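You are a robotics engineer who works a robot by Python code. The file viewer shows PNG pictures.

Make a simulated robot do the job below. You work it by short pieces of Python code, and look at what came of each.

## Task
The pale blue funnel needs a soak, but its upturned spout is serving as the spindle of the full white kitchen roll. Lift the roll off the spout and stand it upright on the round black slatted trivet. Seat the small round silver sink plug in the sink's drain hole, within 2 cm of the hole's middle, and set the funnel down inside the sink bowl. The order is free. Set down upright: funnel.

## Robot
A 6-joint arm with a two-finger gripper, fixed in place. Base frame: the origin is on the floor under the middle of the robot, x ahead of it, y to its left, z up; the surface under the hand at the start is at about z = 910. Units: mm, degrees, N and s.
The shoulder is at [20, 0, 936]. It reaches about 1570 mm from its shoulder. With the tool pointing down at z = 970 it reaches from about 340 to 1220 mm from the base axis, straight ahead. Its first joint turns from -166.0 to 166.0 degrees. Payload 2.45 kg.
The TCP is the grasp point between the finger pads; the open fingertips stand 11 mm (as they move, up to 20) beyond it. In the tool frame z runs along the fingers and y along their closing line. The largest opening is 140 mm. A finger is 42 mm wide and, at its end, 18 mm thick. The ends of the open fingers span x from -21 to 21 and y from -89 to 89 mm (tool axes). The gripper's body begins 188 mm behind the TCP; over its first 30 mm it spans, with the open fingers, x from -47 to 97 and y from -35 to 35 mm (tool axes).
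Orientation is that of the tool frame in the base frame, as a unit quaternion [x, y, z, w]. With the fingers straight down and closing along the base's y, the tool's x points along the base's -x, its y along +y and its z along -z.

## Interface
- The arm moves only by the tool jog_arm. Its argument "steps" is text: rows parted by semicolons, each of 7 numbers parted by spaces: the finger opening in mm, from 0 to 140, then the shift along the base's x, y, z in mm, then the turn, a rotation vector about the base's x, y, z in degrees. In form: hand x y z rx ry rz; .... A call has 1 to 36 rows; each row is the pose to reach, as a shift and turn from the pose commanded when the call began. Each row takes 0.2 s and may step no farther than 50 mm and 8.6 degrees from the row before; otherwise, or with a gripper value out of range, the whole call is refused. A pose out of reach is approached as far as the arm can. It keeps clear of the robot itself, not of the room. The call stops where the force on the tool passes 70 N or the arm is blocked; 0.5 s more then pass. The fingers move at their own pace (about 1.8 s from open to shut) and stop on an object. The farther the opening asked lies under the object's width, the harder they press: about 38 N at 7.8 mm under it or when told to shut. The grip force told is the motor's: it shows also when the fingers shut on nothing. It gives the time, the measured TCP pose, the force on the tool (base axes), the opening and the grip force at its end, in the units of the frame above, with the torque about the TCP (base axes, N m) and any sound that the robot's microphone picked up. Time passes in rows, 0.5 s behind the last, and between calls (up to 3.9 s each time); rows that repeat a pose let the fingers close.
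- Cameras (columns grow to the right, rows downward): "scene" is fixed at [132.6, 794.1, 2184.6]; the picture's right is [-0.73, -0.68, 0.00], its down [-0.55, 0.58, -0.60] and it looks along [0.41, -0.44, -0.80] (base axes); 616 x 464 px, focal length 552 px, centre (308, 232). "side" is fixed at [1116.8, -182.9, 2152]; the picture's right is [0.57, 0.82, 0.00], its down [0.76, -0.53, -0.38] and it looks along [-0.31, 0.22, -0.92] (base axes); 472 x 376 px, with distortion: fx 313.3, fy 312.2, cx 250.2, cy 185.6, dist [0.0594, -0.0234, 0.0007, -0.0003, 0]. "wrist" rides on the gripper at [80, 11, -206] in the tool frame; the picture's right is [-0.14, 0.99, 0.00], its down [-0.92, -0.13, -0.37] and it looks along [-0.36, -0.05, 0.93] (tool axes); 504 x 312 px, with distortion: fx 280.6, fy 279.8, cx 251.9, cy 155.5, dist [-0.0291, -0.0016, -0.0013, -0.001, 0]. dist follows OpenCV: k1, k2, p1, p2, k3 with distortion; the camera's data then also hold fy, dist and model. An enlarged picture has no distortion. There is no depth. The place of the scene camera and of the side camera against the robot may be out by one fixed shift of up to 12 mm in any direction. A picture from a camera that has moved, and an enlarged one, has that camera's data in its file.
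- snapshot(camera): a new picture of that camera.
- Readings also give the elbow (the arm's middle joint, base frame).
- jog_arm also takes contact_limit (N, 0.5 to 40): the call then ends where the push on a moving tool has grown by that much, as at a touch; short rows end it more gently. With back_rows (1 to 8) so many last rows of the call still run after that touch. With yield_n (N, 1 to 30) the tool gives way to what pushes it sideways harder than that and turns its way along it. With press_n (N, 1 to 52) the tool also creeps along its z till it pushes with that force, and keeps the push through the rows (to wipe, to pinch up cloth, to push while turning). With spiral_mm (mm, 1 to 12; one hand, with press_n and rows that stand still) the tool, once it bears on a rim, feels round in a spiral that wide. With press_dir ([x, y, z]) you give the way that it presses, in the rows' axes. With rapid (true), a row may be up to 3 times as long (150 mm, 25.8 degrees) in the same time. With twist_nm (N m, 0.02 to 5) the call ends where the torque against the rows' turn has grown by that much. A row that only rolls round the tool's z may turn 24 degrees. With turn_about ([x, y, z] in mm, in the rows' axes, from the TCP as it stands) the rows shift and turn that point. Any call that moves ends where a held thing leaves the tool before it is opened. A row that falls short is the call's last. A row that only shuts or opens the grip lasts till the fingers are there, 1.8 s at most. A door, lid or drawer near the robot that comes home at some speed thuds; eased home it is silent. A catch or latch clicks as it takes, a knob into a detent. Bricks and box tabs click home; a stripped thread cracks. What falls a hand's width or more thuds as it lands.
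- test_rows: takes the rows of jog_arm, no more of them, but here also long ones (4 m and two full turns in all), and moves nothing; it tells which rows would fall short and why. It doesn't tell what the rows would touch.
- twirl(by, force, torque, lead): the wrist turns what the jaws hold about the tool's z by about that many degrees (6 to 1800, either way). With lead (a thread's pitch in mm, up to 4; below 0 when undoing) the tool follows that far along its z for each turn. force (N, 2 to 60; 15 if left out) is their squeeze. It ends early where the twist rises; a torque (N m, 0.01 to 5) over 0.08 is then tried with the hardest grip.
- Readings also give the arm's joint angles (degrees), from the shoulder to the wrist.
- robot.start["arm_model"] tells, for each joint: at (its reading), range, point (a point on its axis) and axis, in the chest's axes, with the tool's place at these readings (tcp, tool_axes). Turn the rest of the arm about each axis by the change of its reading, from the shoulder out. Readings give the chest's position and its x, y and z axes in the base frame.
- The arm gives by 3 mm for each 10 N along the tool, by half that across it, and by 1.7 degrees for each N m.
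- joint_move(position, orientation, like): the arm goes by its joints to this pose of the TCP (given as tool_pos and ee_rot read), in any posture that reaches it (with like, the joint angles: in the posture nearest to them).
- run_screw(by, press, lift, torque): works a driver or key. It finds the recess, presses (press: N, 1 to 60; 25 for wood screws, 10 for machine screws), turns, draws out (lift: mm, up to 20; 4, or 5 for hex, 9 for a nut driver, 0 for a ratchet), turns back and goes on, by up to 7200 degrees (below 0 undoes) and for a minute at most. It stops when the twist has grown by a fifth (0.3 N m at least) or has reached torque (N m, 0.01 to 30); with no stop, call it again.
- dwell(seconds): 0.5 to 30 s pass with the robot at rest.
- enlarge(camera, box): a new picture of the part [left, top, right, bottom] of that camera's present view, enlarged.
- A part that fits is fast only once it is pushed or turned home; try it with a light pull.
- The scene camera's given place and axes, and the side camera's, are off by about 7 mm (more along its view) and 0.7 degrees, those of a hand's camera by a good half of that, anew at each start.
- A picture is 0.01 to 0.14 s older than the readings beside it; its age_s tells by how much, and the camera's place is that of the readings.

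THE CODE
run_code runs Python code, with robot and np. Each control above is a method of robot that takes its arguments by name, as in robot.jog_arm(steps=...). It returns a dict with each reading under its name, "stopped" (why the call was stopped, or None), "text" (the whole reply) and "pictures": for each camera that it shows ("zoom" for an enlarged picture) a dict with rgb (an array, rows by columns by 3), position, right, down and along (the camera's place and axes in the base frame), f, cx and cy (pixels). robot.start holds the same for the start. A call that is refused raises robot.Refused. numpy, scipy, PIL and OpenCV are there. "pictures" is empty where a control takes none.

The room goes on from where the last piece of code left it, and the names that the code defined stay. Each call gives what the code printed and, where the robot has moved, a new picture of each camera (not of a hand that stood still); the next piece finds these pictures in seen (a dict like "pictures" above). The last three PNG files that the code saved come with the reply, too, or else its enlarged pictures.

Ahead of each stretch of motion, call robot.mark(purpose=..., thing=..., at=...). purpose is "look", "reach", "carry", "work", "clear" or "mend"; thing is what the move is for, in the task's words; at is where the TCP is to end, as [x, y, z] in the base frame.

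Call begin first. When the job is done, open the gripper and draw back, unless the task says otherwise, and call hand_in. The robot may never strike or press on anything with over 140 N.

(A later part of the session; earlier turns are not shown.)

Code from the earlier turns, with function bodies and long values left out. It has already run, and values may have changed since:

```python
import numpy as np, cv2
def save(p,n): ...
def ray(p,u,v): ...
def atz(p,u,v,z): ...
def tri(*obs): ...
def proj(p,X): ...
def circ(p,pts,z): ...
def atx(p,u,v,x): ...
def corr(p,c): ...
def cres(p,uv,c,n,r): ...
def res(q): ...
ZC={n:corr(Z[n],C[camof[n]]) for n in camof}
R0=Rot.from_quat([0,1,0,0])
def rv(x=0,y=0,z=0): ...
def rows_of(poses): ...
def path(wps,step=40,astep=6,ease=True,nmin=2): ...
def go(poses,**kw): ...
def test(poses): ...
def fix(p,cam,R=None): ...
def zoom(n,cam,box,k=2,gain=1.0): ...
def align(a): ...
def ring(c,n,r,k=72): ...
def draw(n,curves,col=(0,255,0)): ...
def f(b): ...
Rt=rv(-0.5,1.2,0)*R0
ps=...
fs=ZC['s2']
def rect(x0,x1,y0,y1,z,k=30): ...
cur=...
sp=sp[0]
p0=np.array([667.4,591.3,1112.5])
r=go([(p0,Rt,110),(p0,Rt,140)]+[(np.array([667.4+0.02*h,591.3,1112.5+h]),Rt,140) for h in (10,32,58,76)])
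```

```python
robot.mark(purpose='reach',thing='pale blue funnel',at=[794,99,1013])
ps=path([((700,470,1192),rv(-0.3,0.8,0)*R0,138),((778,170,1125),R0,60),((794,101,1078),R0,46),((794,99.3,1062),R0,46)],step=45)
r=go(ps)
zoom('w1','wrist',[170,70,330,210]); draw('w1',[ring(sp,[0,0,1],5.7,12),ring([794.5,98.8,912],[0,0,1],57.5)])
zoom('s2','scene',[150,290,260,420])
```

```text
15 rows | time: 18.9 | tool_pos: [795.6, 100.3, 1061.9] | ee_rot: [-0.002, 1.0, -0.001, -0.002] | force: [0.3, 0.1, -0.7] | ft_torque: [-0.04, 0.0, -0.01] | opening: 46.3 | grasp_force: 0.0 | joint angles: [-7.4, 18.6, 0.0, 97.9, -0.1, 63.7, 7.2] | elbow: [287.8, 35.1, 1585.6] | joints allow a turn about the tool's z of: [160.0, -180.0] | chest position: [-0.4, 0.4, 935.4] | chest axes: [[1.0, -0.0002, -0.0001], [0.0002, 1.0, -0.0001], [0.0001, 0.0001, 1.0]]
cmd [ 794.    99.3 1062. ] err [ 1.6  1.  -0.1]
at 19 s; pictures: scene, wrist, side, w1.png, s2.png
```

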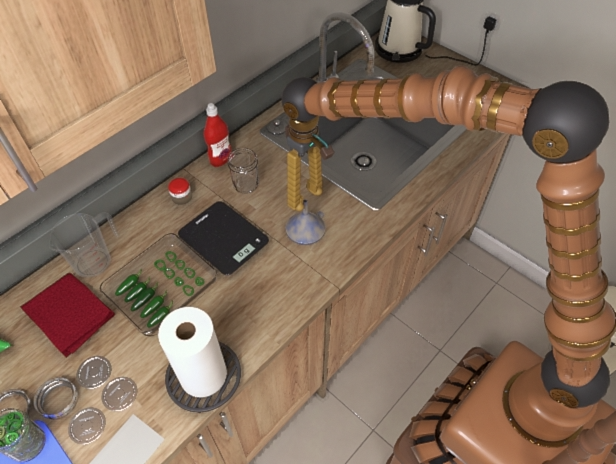

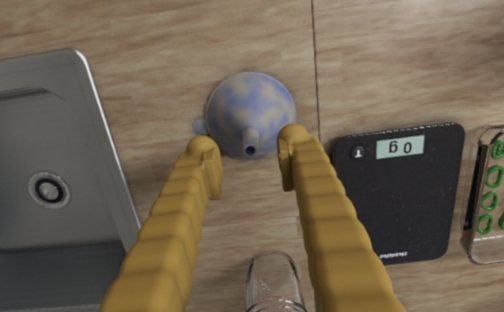

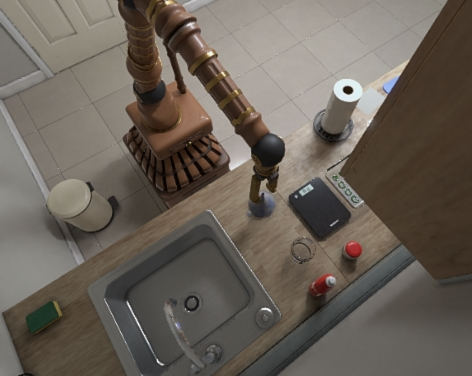

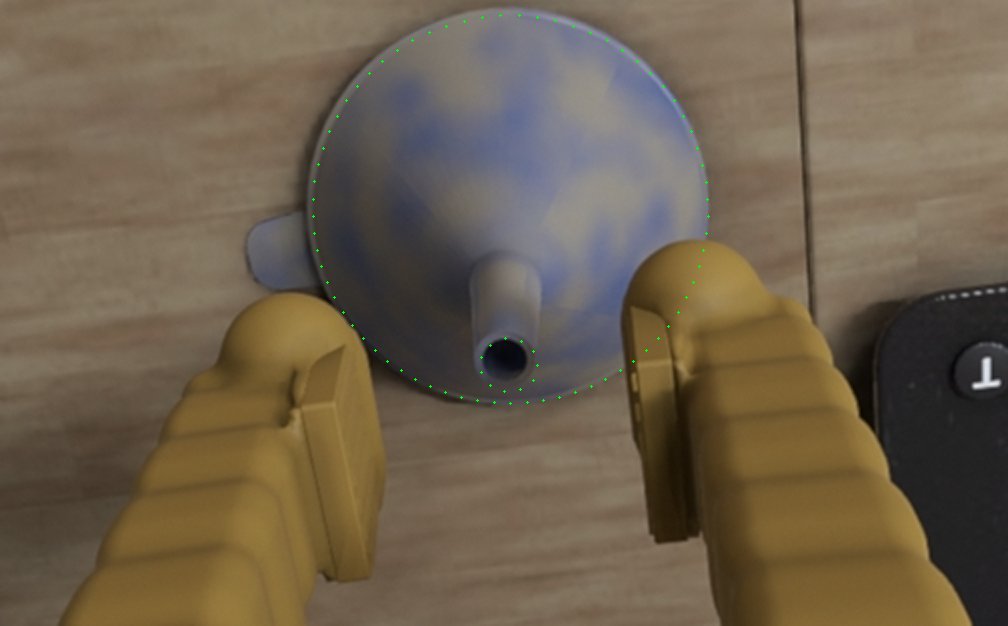

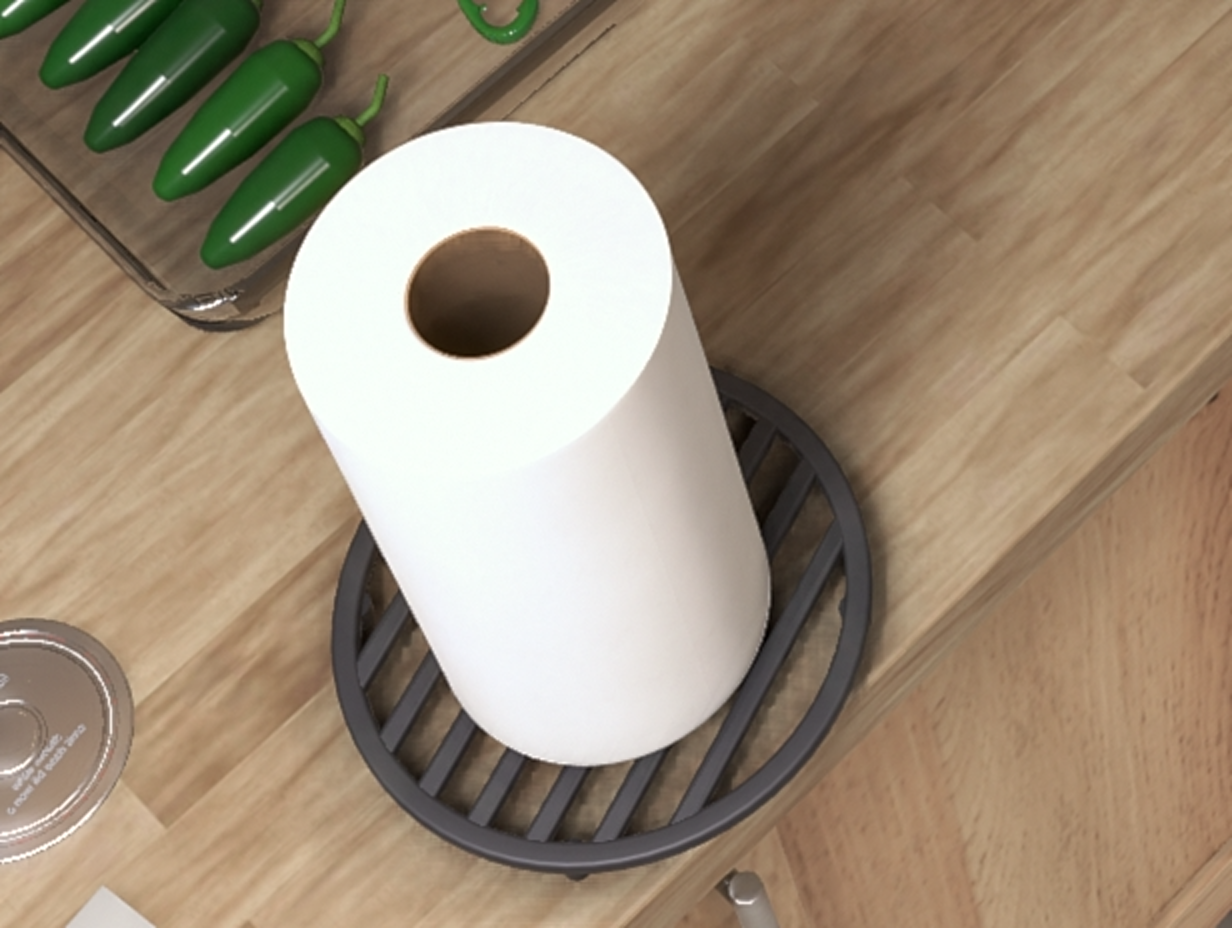

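```python
sp2=tri((ZC['d2'],485,214),(ZC['s3'],273,827),(ZC['w1'],504,357)); print(sp2, atz(ZC['w1'],504,357,1035))
fg=np.array([793.0,98.7,1014.])
ps=path([(fg,R0,32)],step=22)+[(fg,R0,8.5)]
r=go(ps)
zoom('w1','wrist',[170,70,330,210]); zoom('s2','scene',[270,180,345,250])
```

```text
(array([ 793.2,   99.3, 1034.4]), [0.1, 1.2, 1.2]) [ 791.84   98.88 1035.  ]
6 rows | time: 21.3 | tool_pos: [794.9, 97.9, 1013.7] | ee_rot: [-0.001, 1.0, -0.002, -0.002] | force: [0.3, 0.0, -0.2] | ft_torque: [0.01, 0.0, -0.01] | opening: 17.3 | grasp_force: 25.4 | joint angles: [-7.3, 20.2, 0.0, 100.9, -0.1, 59.1, 7.3] | elbow: [302.3, 36.2, 1580.2] | joints allow a turn about the tool's z of: [160.0, -180.0] | chest position: [-0.4, 0.3, 935.4] | chest axes: [[1.0, -0.0002, -0.0001], [0.0002, 1.0, 0.0], [0.0001, 0.0, 1.0]]
cmd [ 793.    98.7 1014. ] err [ 1.9 -0.8 -0.3]
at 21 s; pictures: scene, wrist, side, w1.png, s2.png
```

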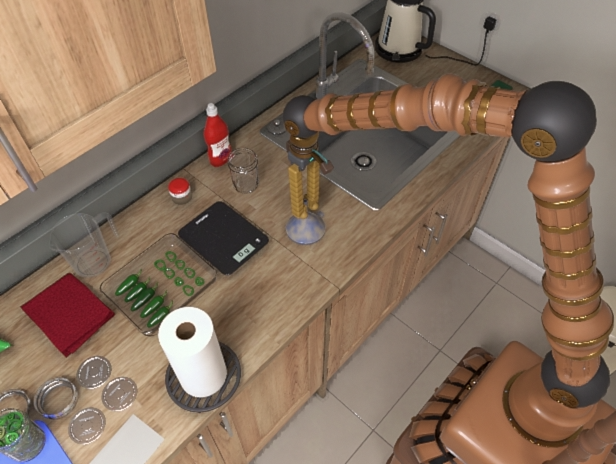

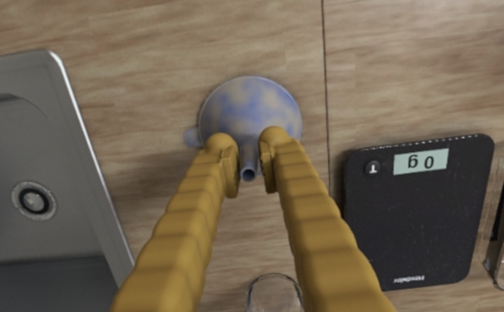

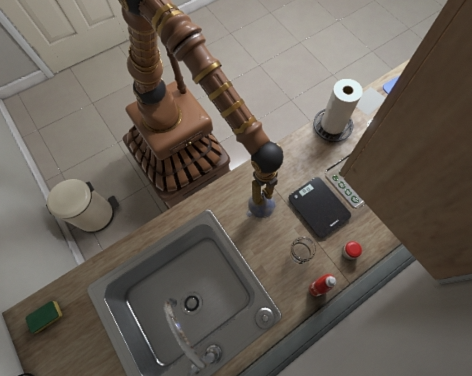

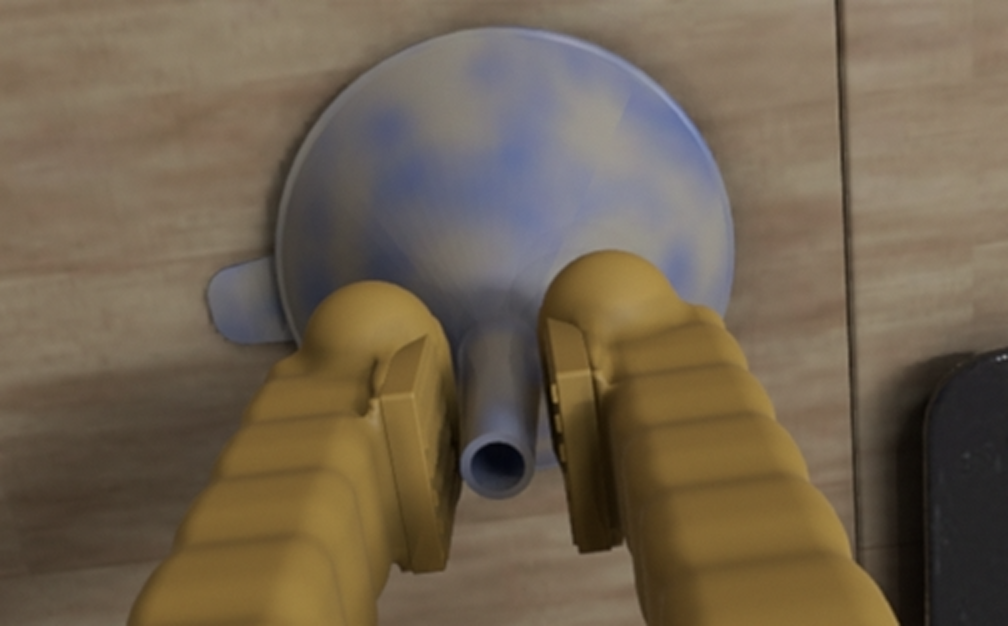

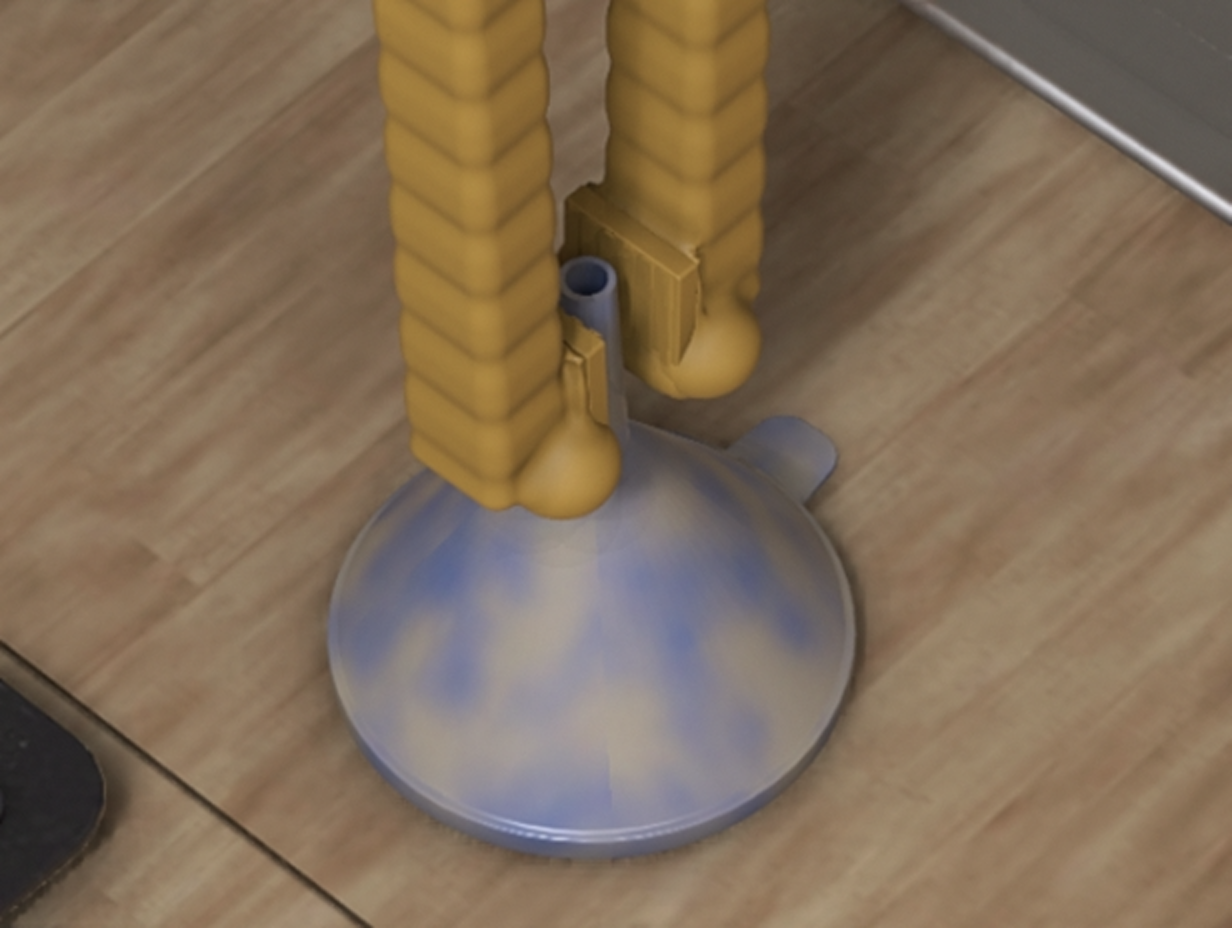

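```python
g=8.5
robot.mark(purpose='carry',thing='pale blue funnel',at=[840,-238,844])
ps=path([((794,92,1045),R0,g),((803,20,1066),R0,g),((830,-175,1062),R0,g),((839,-232,1020),R0,g),((840,-238,950),R0,g),((840,-238,860),R0,g)],step=40)
for p,R,_ in ps: print(p,end=' ')
r=go(ps)
zoom('w1','wrist',[130,40,370,230]); zoom('d1','side',[160,215,260,315])
```

```text
[ 793.2    97.57 1027.37] [ 794.81   85.92 1050.43] [ 799.23   50.04 1062.74] [ 804.02   12.19 1066.  ] [ 809.05  -25.86 1065.83] [ 814.19  -63.89 1065.4 ] [ 819.44 -101.9  1064.67] [ 824.84 -139.87 1063.54] [ 830.42 -177.79 1061.73] [ 835.75 -211.85 1045.72] [ 839.15 -232.92 1015.15] [ 839.85 -237.1   977.03] [ 840.   -238.    938.67] [ 840.  -238.   900.3] [ 840.   -238.    873.43] [ 840. -238.  860.] 16 rows | time: 22.9 | tool_pos: [808.1, -7.5, 1067.1] | ee_rot: [-0.003, 1.0, 0.005, -0.002] | force: [0.4, -1.0, 0.7] | ft_torque: [0.04, -0.04, 0.01] | opening: 9.4 | grasp_force: 0.1 | joint angles: [0.8, 19.0, 0.0, 96.7, 0.5, 64.5, -1.2] | elbow: [292.3, -2.4, 1579.8] | joints allow a turn about the tool's z of: [170.0, -170.0] | chest position: [-0.4, 0.3, 935.4] | chest axes: [[1.0, -0.0002, -0.0001], [0.0002, 1.0, 0.0], [0.0001, 0.0, 1.0]] | heard: thud | stopped in row 6: the held thing left the tool; the commanded pose is now the measured one
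cmd [ 808.1   -7.5 1067.1] err [0. 0. 0.]
at 23 s; pictures: scene, wrist, side, w1.png, d1.png
```

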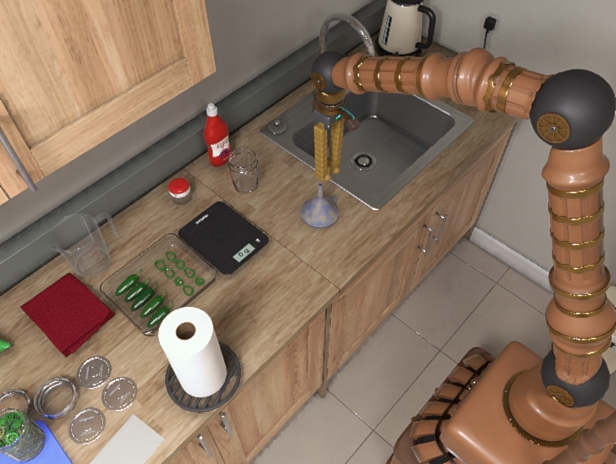

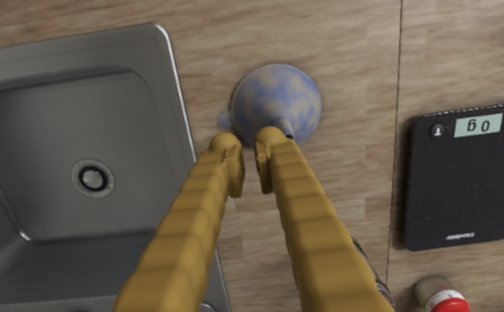

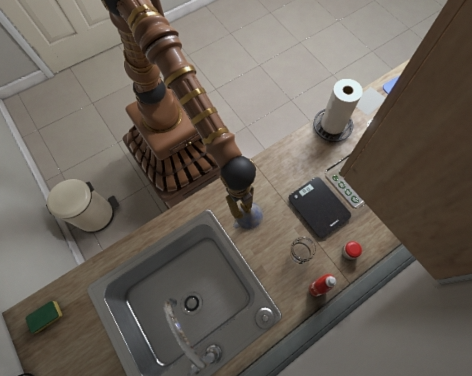

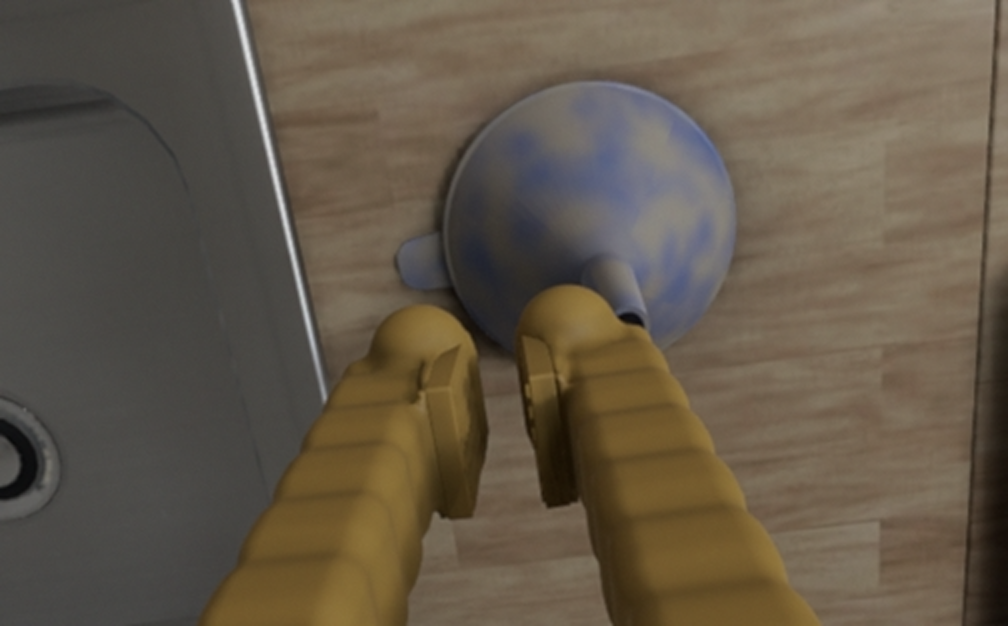

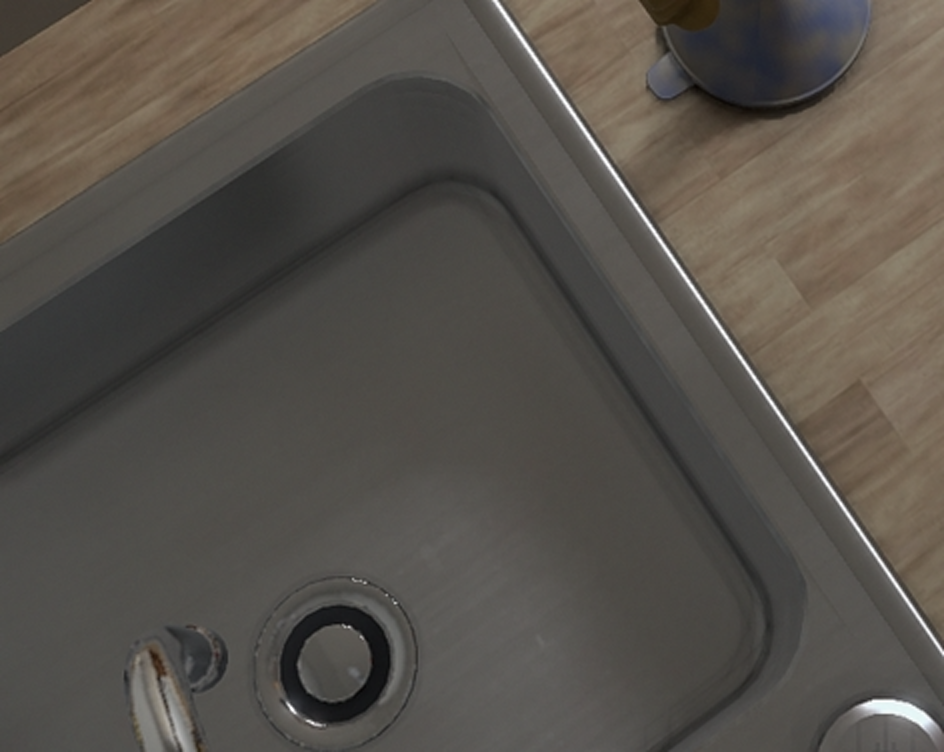

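```python
old=ZC['s2']
def aty(p,u,v,y):
    o,d=ray(p,u,v); return o+d*(y-o[1])/d[1]
print('near sphere',atx(old,570,465,794.9-11),'far sphere',atx(old,712,345,794.9-11))
print('far pad',atx(old,683,278,794.9-16),atx(old,681,365,794.9-16),atx(old,566,203,794.9+16))
print('tip',atx(old,588,277,793.5))
ZC['s2old']=old
zoom('s2',"scene",[285,160,360,235]); zoom('w1','wrist',[200,50,340,200],gain=1.2); zoom('d1','side',[218,180,278,235],gain=1.5)
```

```text
near sphere [783.9  114.4  996.89] far sphere [783.9   70.97 997.04]
far pad [ 778.9    85.6  1035.88] [ 778.9    86.04 1008.19] [ 810.9    86.36 1034.5 ]
tip [ 793.5    98.34 1035.5 ]
at 23 s; pictures: s2.png, w1.png, d1.png
```

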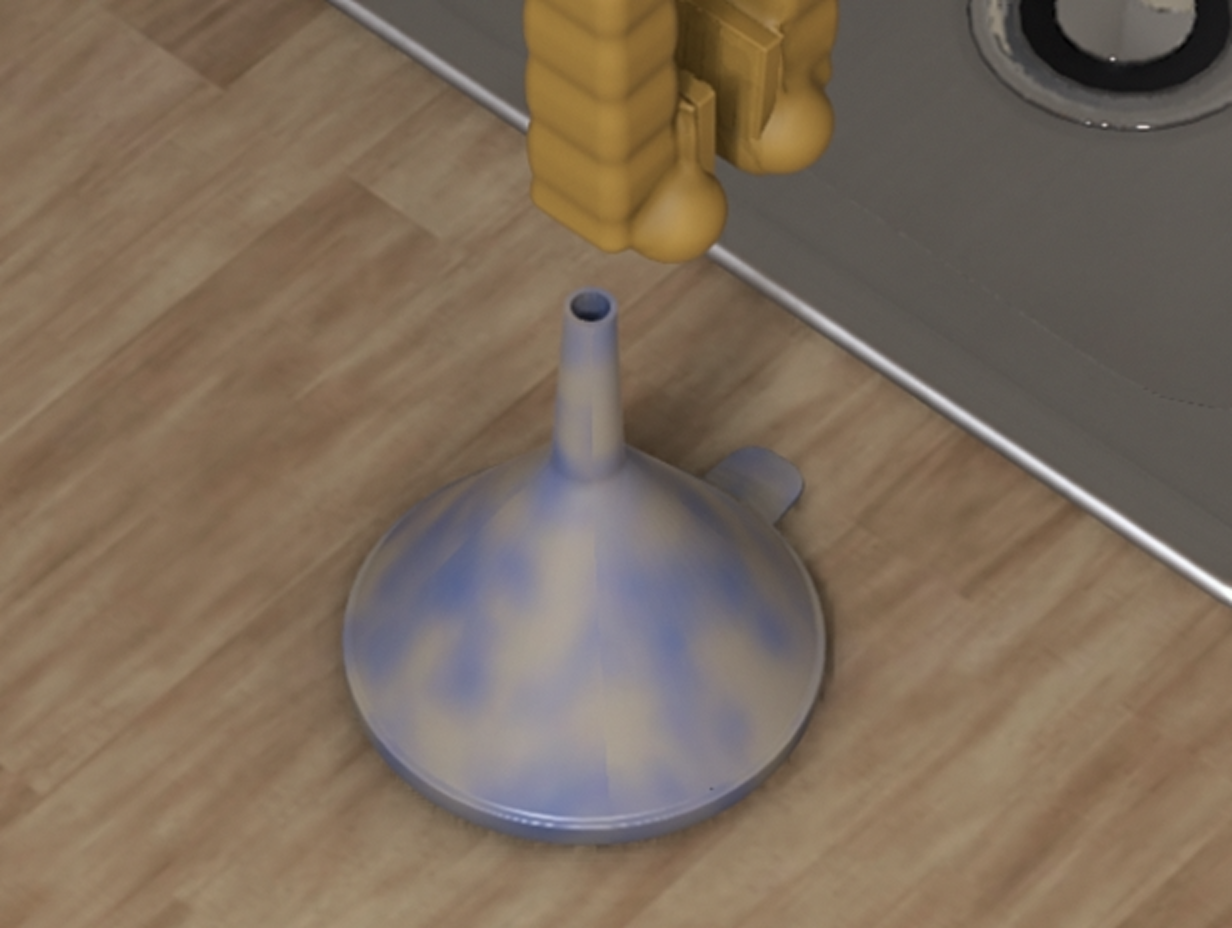

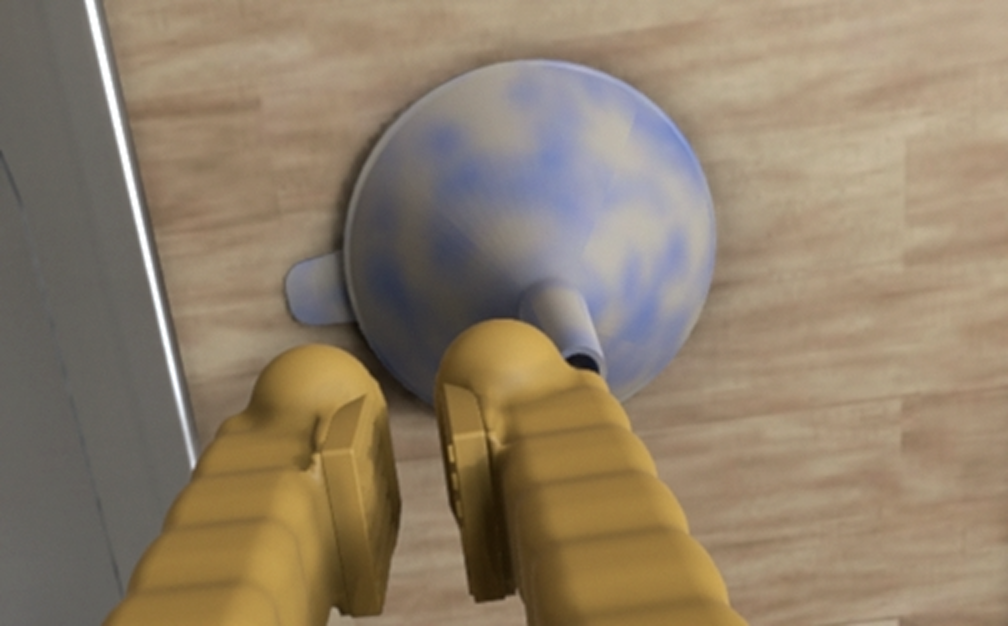

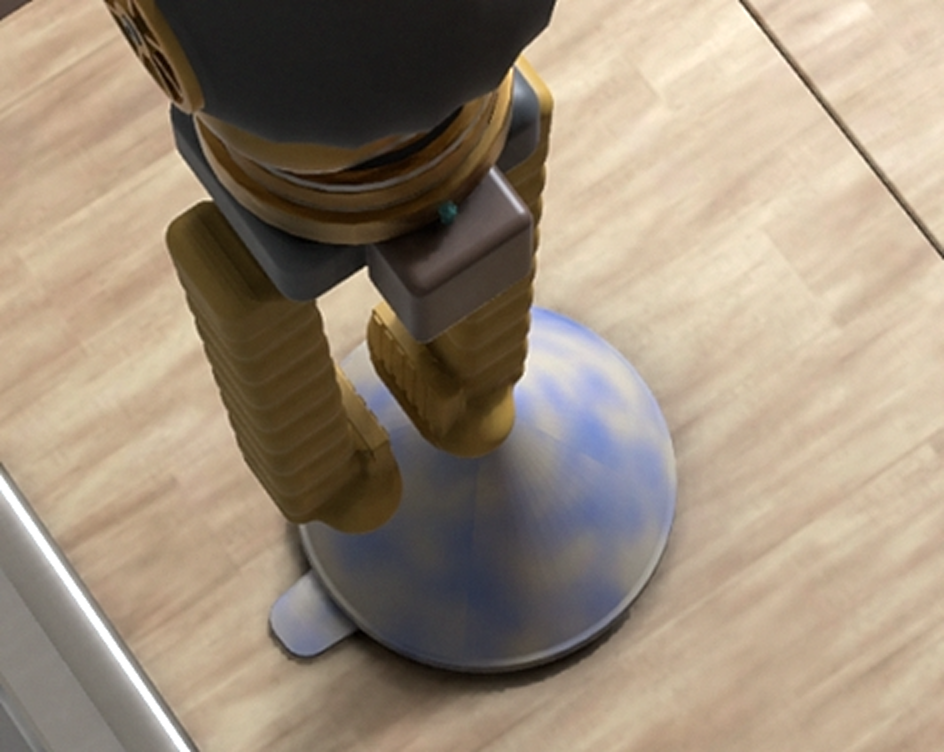

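```python
print(atz(ZC['s2'],591,305,1035.3), atz(ZC['w1'],583,368,1035), tri((ZC['s2'],591,305),(ZC['w1'],583,368)))
print(circ(ZC['w1'],[(345,250),(400,115),(535,60),(660,110),(717,230),(680,345),(375,360)],918))
print(circ(ZC['d1'],[(305,560),(380,645),(490,668),(610,625),(676,490),(620,350)],918))
print(circ(ZC['s2'],[(345,630),(400,745),(590,822),(760,765),(825,635)],918))
o,d=ray(ZC['s2'],590,463); c=atz(ZC['s2'],591,305,1035.3)[:2]; t=((c-o[:2])@d[:2])/(d[:2]@d[:2]); print('junction',o+d*t,'mm/px',t/ZC['s2']['f'], 'widths',np.array([51,60,70])*t/ZC['s2']['f'])
```

```text
[ 802.86   27.23 1035.3 ] [ 801.61   27.96 1035.  ] (array([ 801.6,   28. , 1036.5]), [0.5, 0.5])
(array([802.7,  26.4,  57.4]), np.float64(0.9))
(array([802.4,  26.7,  58.4]), np.float64(0.6))
(array([803. ,  25.9,  56.8]), np.float64(0.8))
junction [802.38  26.81 980.66] mm/px 0.23048169293283485 widths [11.75 13.83 16.13]
at 23 s; pictures: none, as the robot has not moved
```

```python
fg=np.array([802.0,27.2,1020.])
robot.mark(purpose='mend',thing='pale blue funnel',at=list(fg))
ps=path([((803,22,1066),R0,30),((802,27.2,1052),R0,34),(fg,R0,30)],step=18)+[(fg,R0,12.5),(fg,R0,12.5),(fg,R0,12.5)]
r=go(ps)
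zoom('w1','wrist',[190,110,310,210],gain=1.3); zoom('s2','scene',[285,160,360,235])
```

```text
10 rows | time: 25.8 | tool_pos: [803.4, 28.5, 1019.9] | ee_rot: [0.002, 1.0, -0.001, 0.0] | force: [0.1, 0.0, -0.3] | mean force: [-0.02, 0.11, 0.34] | ft_torque: [0.0, 0.03, -0.01] | opening: 16.7 | grasp_force: 15.0 | joint angles: [-2.1, 20.0, 0.0, 100.5, -0.2, 59.6, 2.4] | elbow: [307.5, 9.3, 1576.5] | joints allow a turn about the tool's z of: [170.0, -170.0] | chest position: [-0.4, 0.3, 935.4] | chest axes: [[1.0, -0.0002, -0.0001], [0.0002, 1.0, 0.0], [0.0001, 0.0, 1.0]]
cmd [ 802.    27.2 1020. ] err [ 1.4  1.3 -0.1]
at 26 s; pictures: scene, wrist, side, w1.png, s2.png
```

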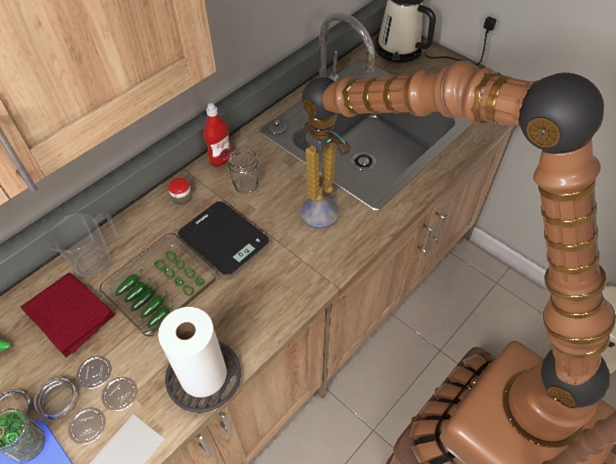

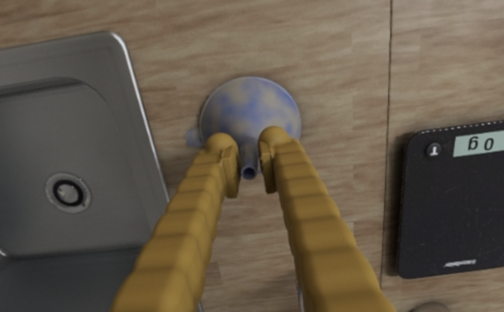

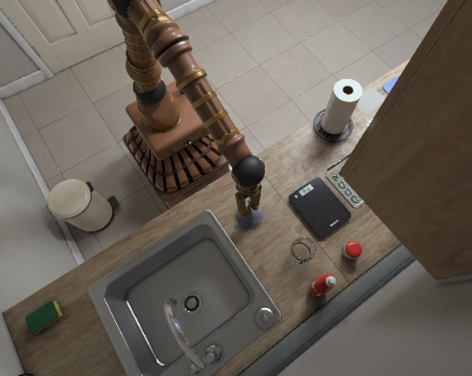

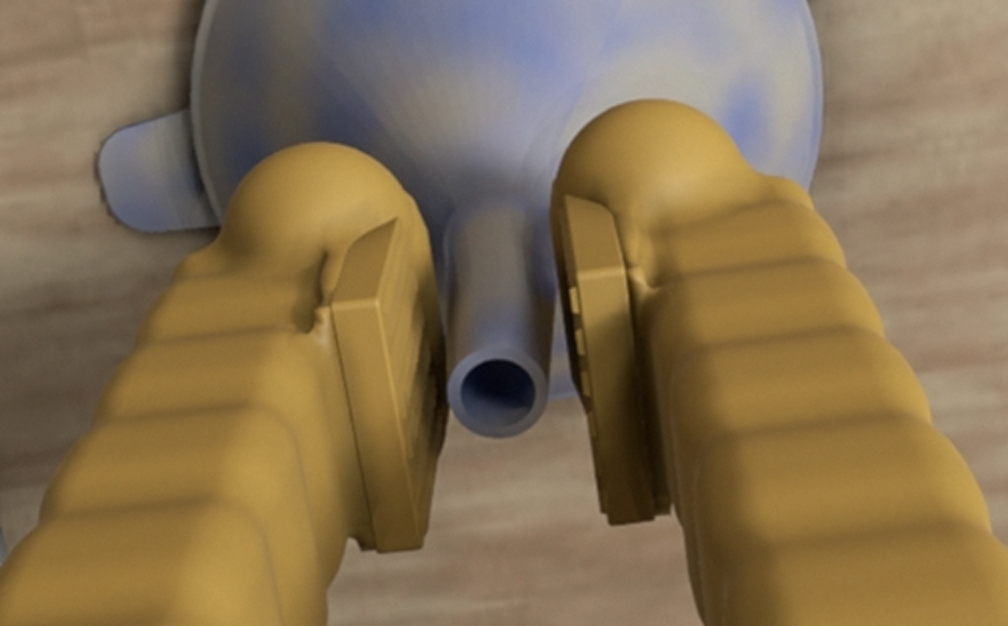

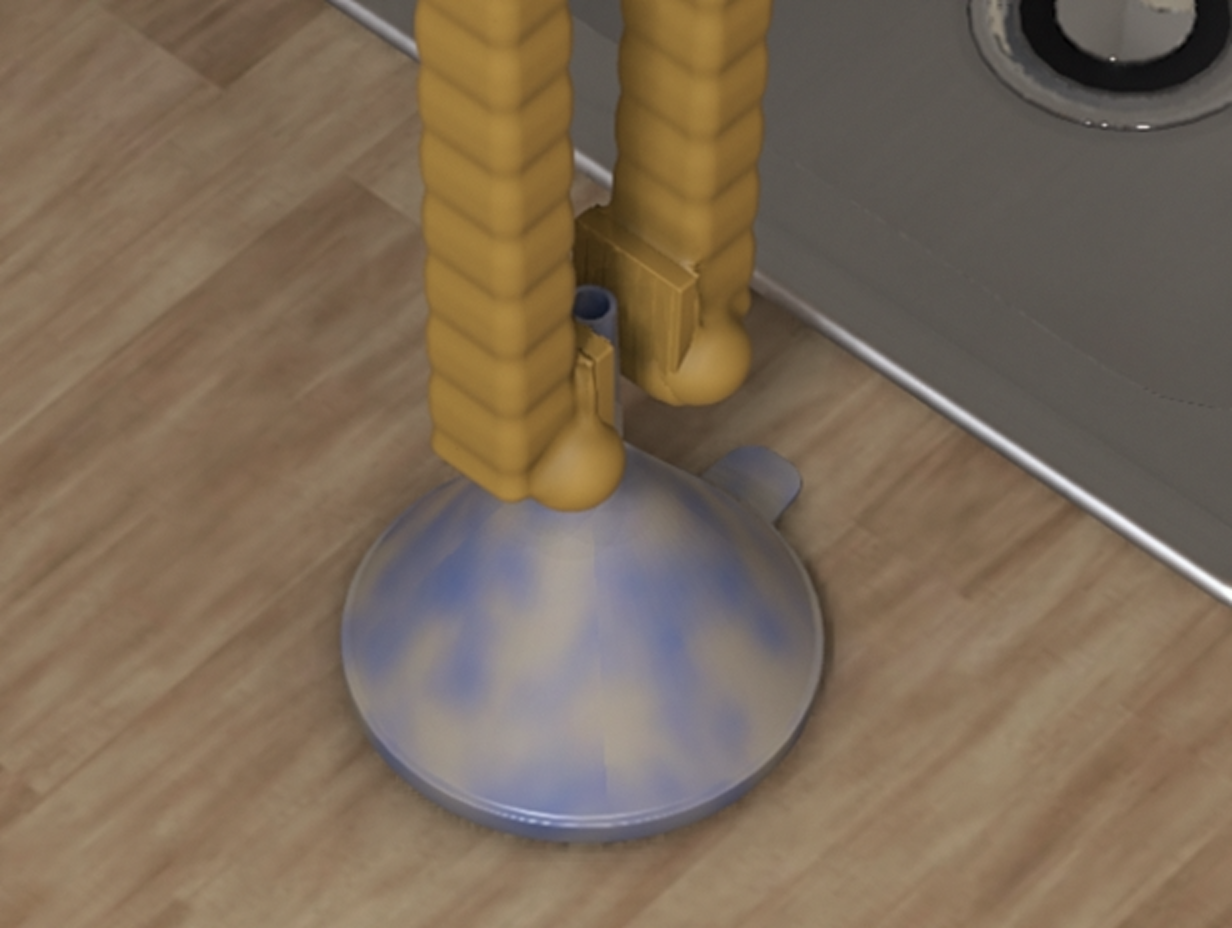

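```python
g=12.5
wa=ZC['w1']
r=go([(fg+[0,0,h],R0,g) for h in (2,6,11,15,15,15)])
zoom('w1','wrist',[190,110,310,210],gain=1.3); zoom('s2','scene',[285,160,360,235])
```

```text
6 rows | time: 27.1 | tool_pos: [802.9, 25.9, 1035.4] | ee_rot: [0.003, 1.0, -0.001, 0.0] | force: [-0.2, -0.3, 0.4] | mean force: [-0.48, 0.04, -0.3] | ft_torque: [-0.01, -0.01, -0.02] | opening: 16.7 | grasp_force: 14.9 | joint angles: [-2.0, 19.5, 0.0, 99.6, -0.1, 60.9, 2.3] | elbow: [298.8, 10.8, 1579.0] | joints allow a turn about the tool's z of: [170.0, -170.0] | chest position: [-0.4, 0.3, 935.4] | chest axes: [[1.0, -0.0002, -0.0001], [0.0002, 1.0, 0.0], [0.0001, 0.0, 1.0]]
cmd [ 802.    27.2 1035. ] err [ 0.9 -1.3  0.4]
at 27 s; pictures: scene, wrist, side, w1.png, s2.png
```

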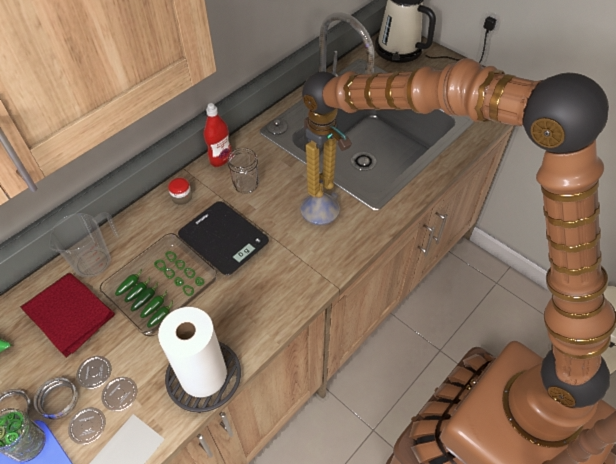

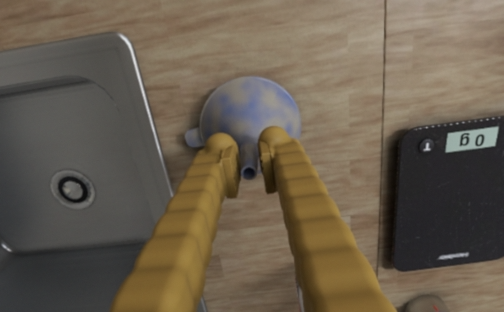

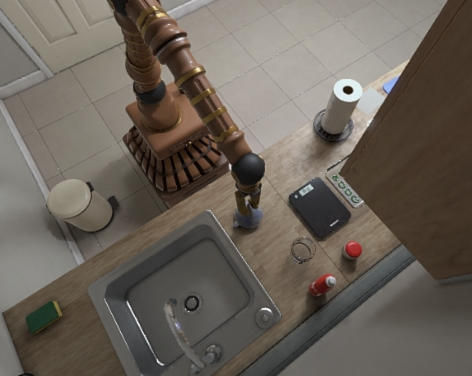

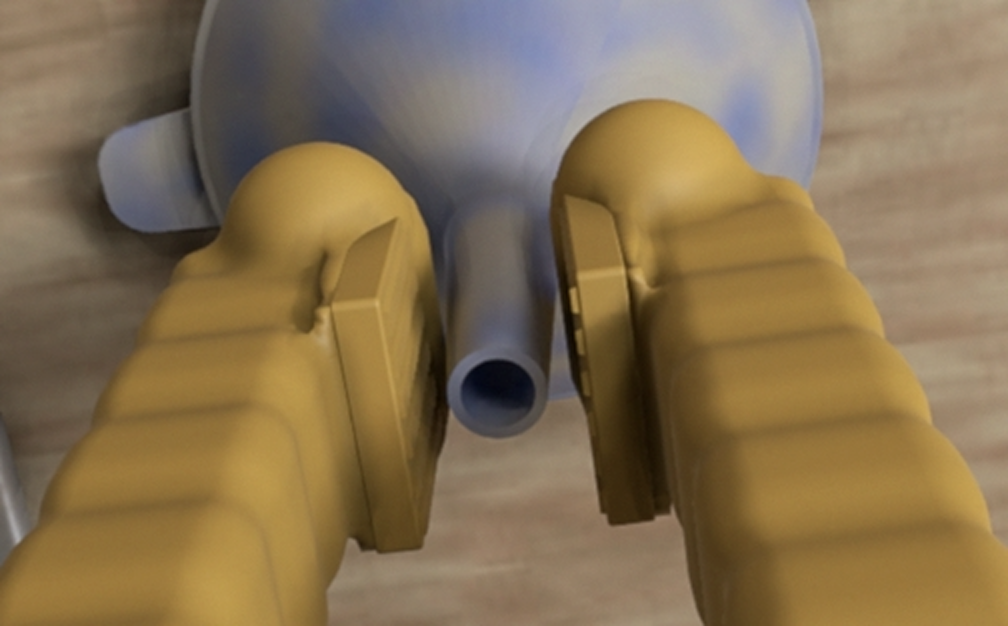

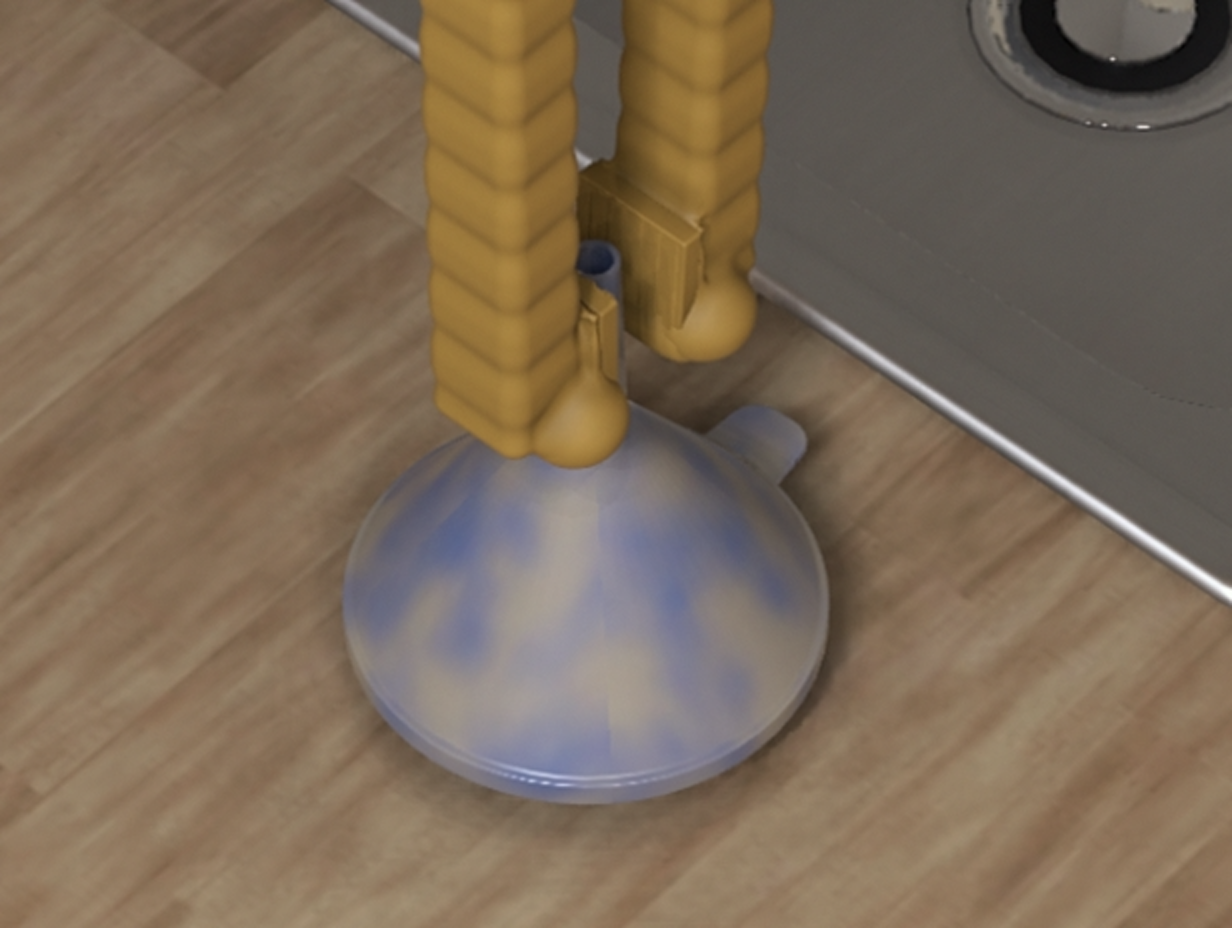

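```python
robot.mark(purpose='carry',thing='pale blue funnel',at=[840,-238,850])
ps=path([((807,-10,1047),R0,g),((831,-185,1047),R0,g),((839,-233,1015),R0,g),((840,-238,960),R0,g),((840,-238,868),R0,g)],step=25)
r=go(ps)
zoom('w1','wrist',[130,40,370,230],gain=1.4); zoom('d1','side',[160,215,260,315],gain=1.4)
```

```text
19 rows | time: 31.3 | tool_pos: [841.0, -237.6, 866.7] | ee_rot: [0.003, 1.0, -0.001, 0.0] | force: [-0.7, 0.0, -0.3] | ft_torque: [0.0, 0.01, 0.01] | opening: 16.7 | grasp_force: 14.6 | joint angles: [16.1, 31.4, 0.0, 99.3, -0.2, 49.3, -15.7] | elbow: [408.4, -111.5, 1509.7] | joints allow a turn about the tool's z of: [180.0, -150.0] | chest position: [-0.4, 0.3, 935.4] | chest axes: [[1.0, -0.0002, -0.0001], [0.0002, 1.0, 0.0], [0.0001, 0.0, 1.0]]
cmd [ 840. -238.  868.] err [ 1.   0.4 -1.3]
at 31 s; pictures: scene, wrist, side, w1.png, d1.png
```

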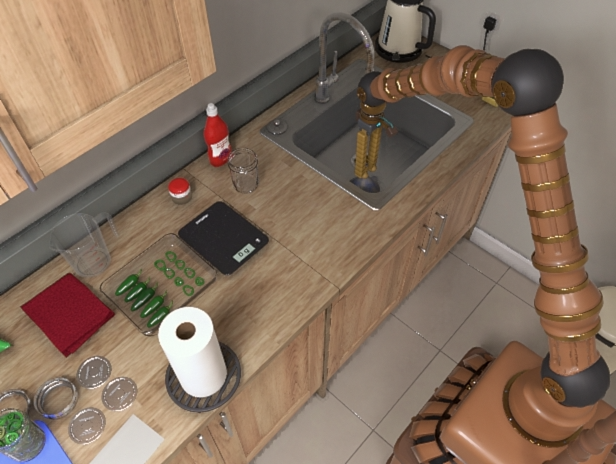

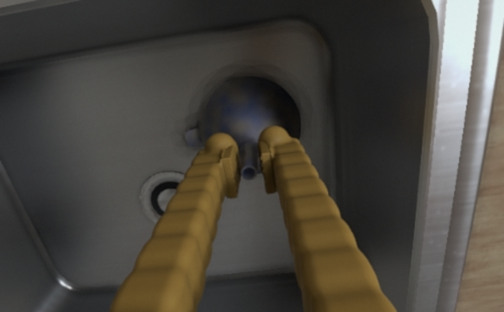

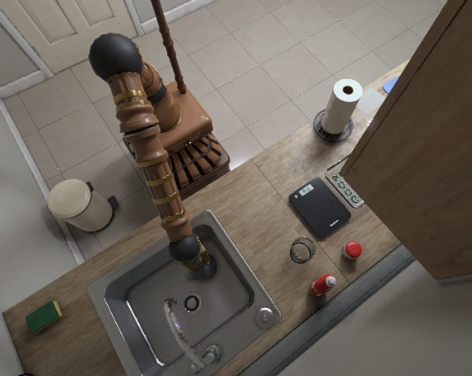

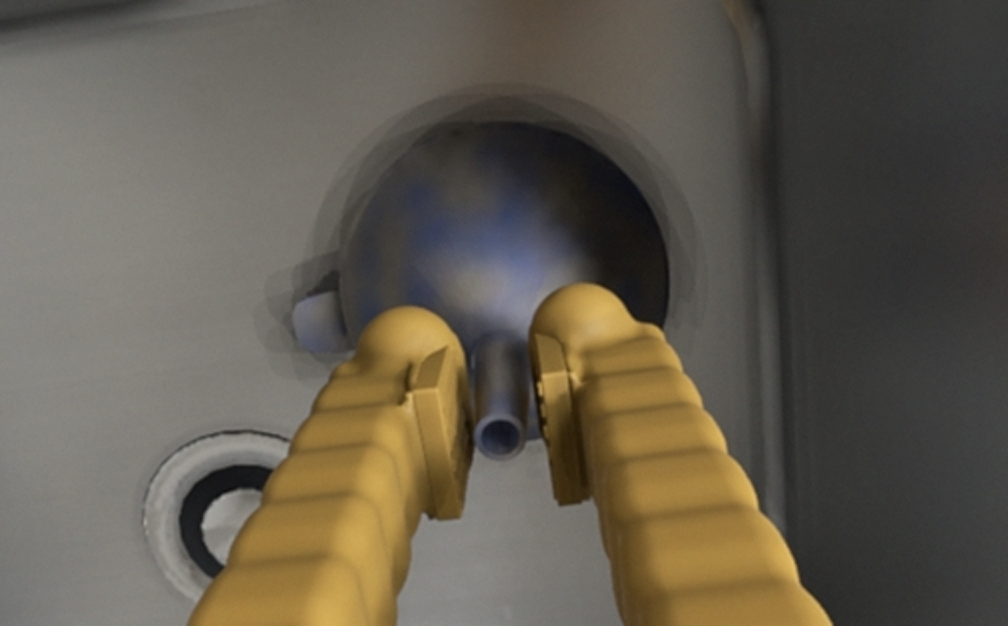

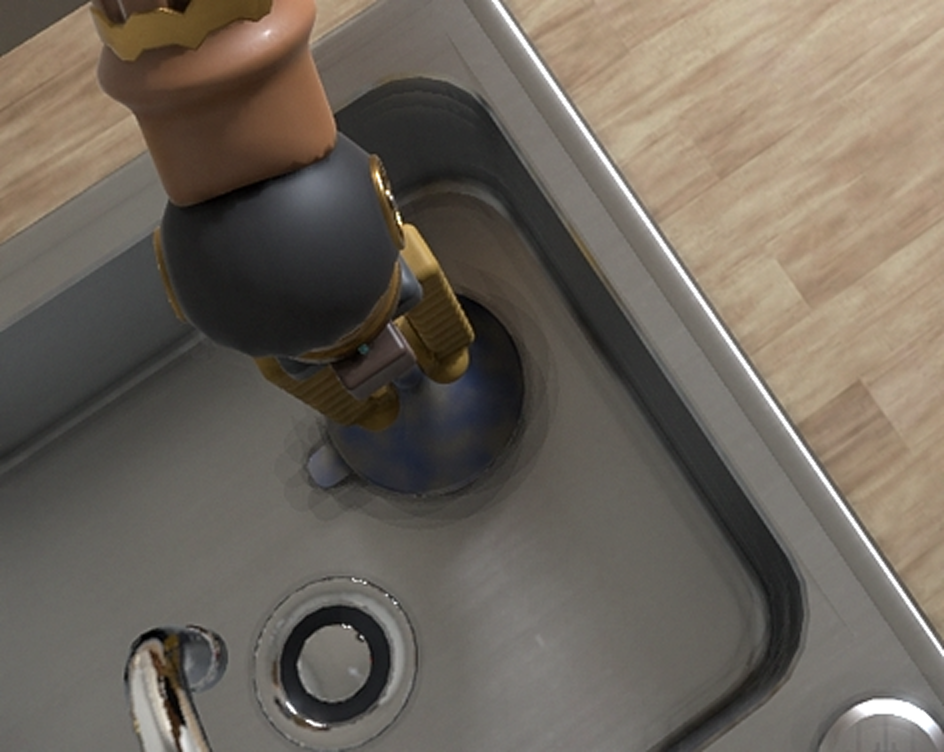

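```python
ps=[(np.array([840,-238,z]),R0,g) for z in (863,859,856,853,851,849,847,845,843,841,839)]
r=go(ps,contact_limit=3)
zoom('p1','scene',[258,108,298,143],gain=1.5); zoom('p2','side',[245,298,285,336],gain=1.5); zoom('w1','wrist',[130,40,370,230],gain=1.4)
```

```text
11 rows | time: 33.3 | tool_pos: [839.7, -236.5, 848.8] | ee_rot: [0.003, 1.0, -0.001, 0.0] | force: [-0.8, -0.1, 1.8] | ft_torque: [-0.02, 0.02, -0.01] | opening: 16.7 | grasp_force: 14.9 | joint angles: [16.1, 32.2, 0.0, 99.9, -0.1, 47.9, -15.7] | elbow: [417.6, -113.6, 1501.2] | joints allow a turn about the tool's z of: [180.0, -150.0] | chest position: [-0.4, 0.3, 935.4] | chest axes: [[1.0, -0.0002, -0.0001], [0.0002, 1.0, 0.0], [0.0001, 0.0, 1.0]] | stopped in row 7: the force on the tool changed by as much as was asked; the commanded pose now lies on the row's line, as far along as the tool got
cmd [ 839.7 -236.5  848.8] err [0. 0. 0.]
at 33 s; pictures: scene, wrist, side, p1.png, p2.png, w1.png
```

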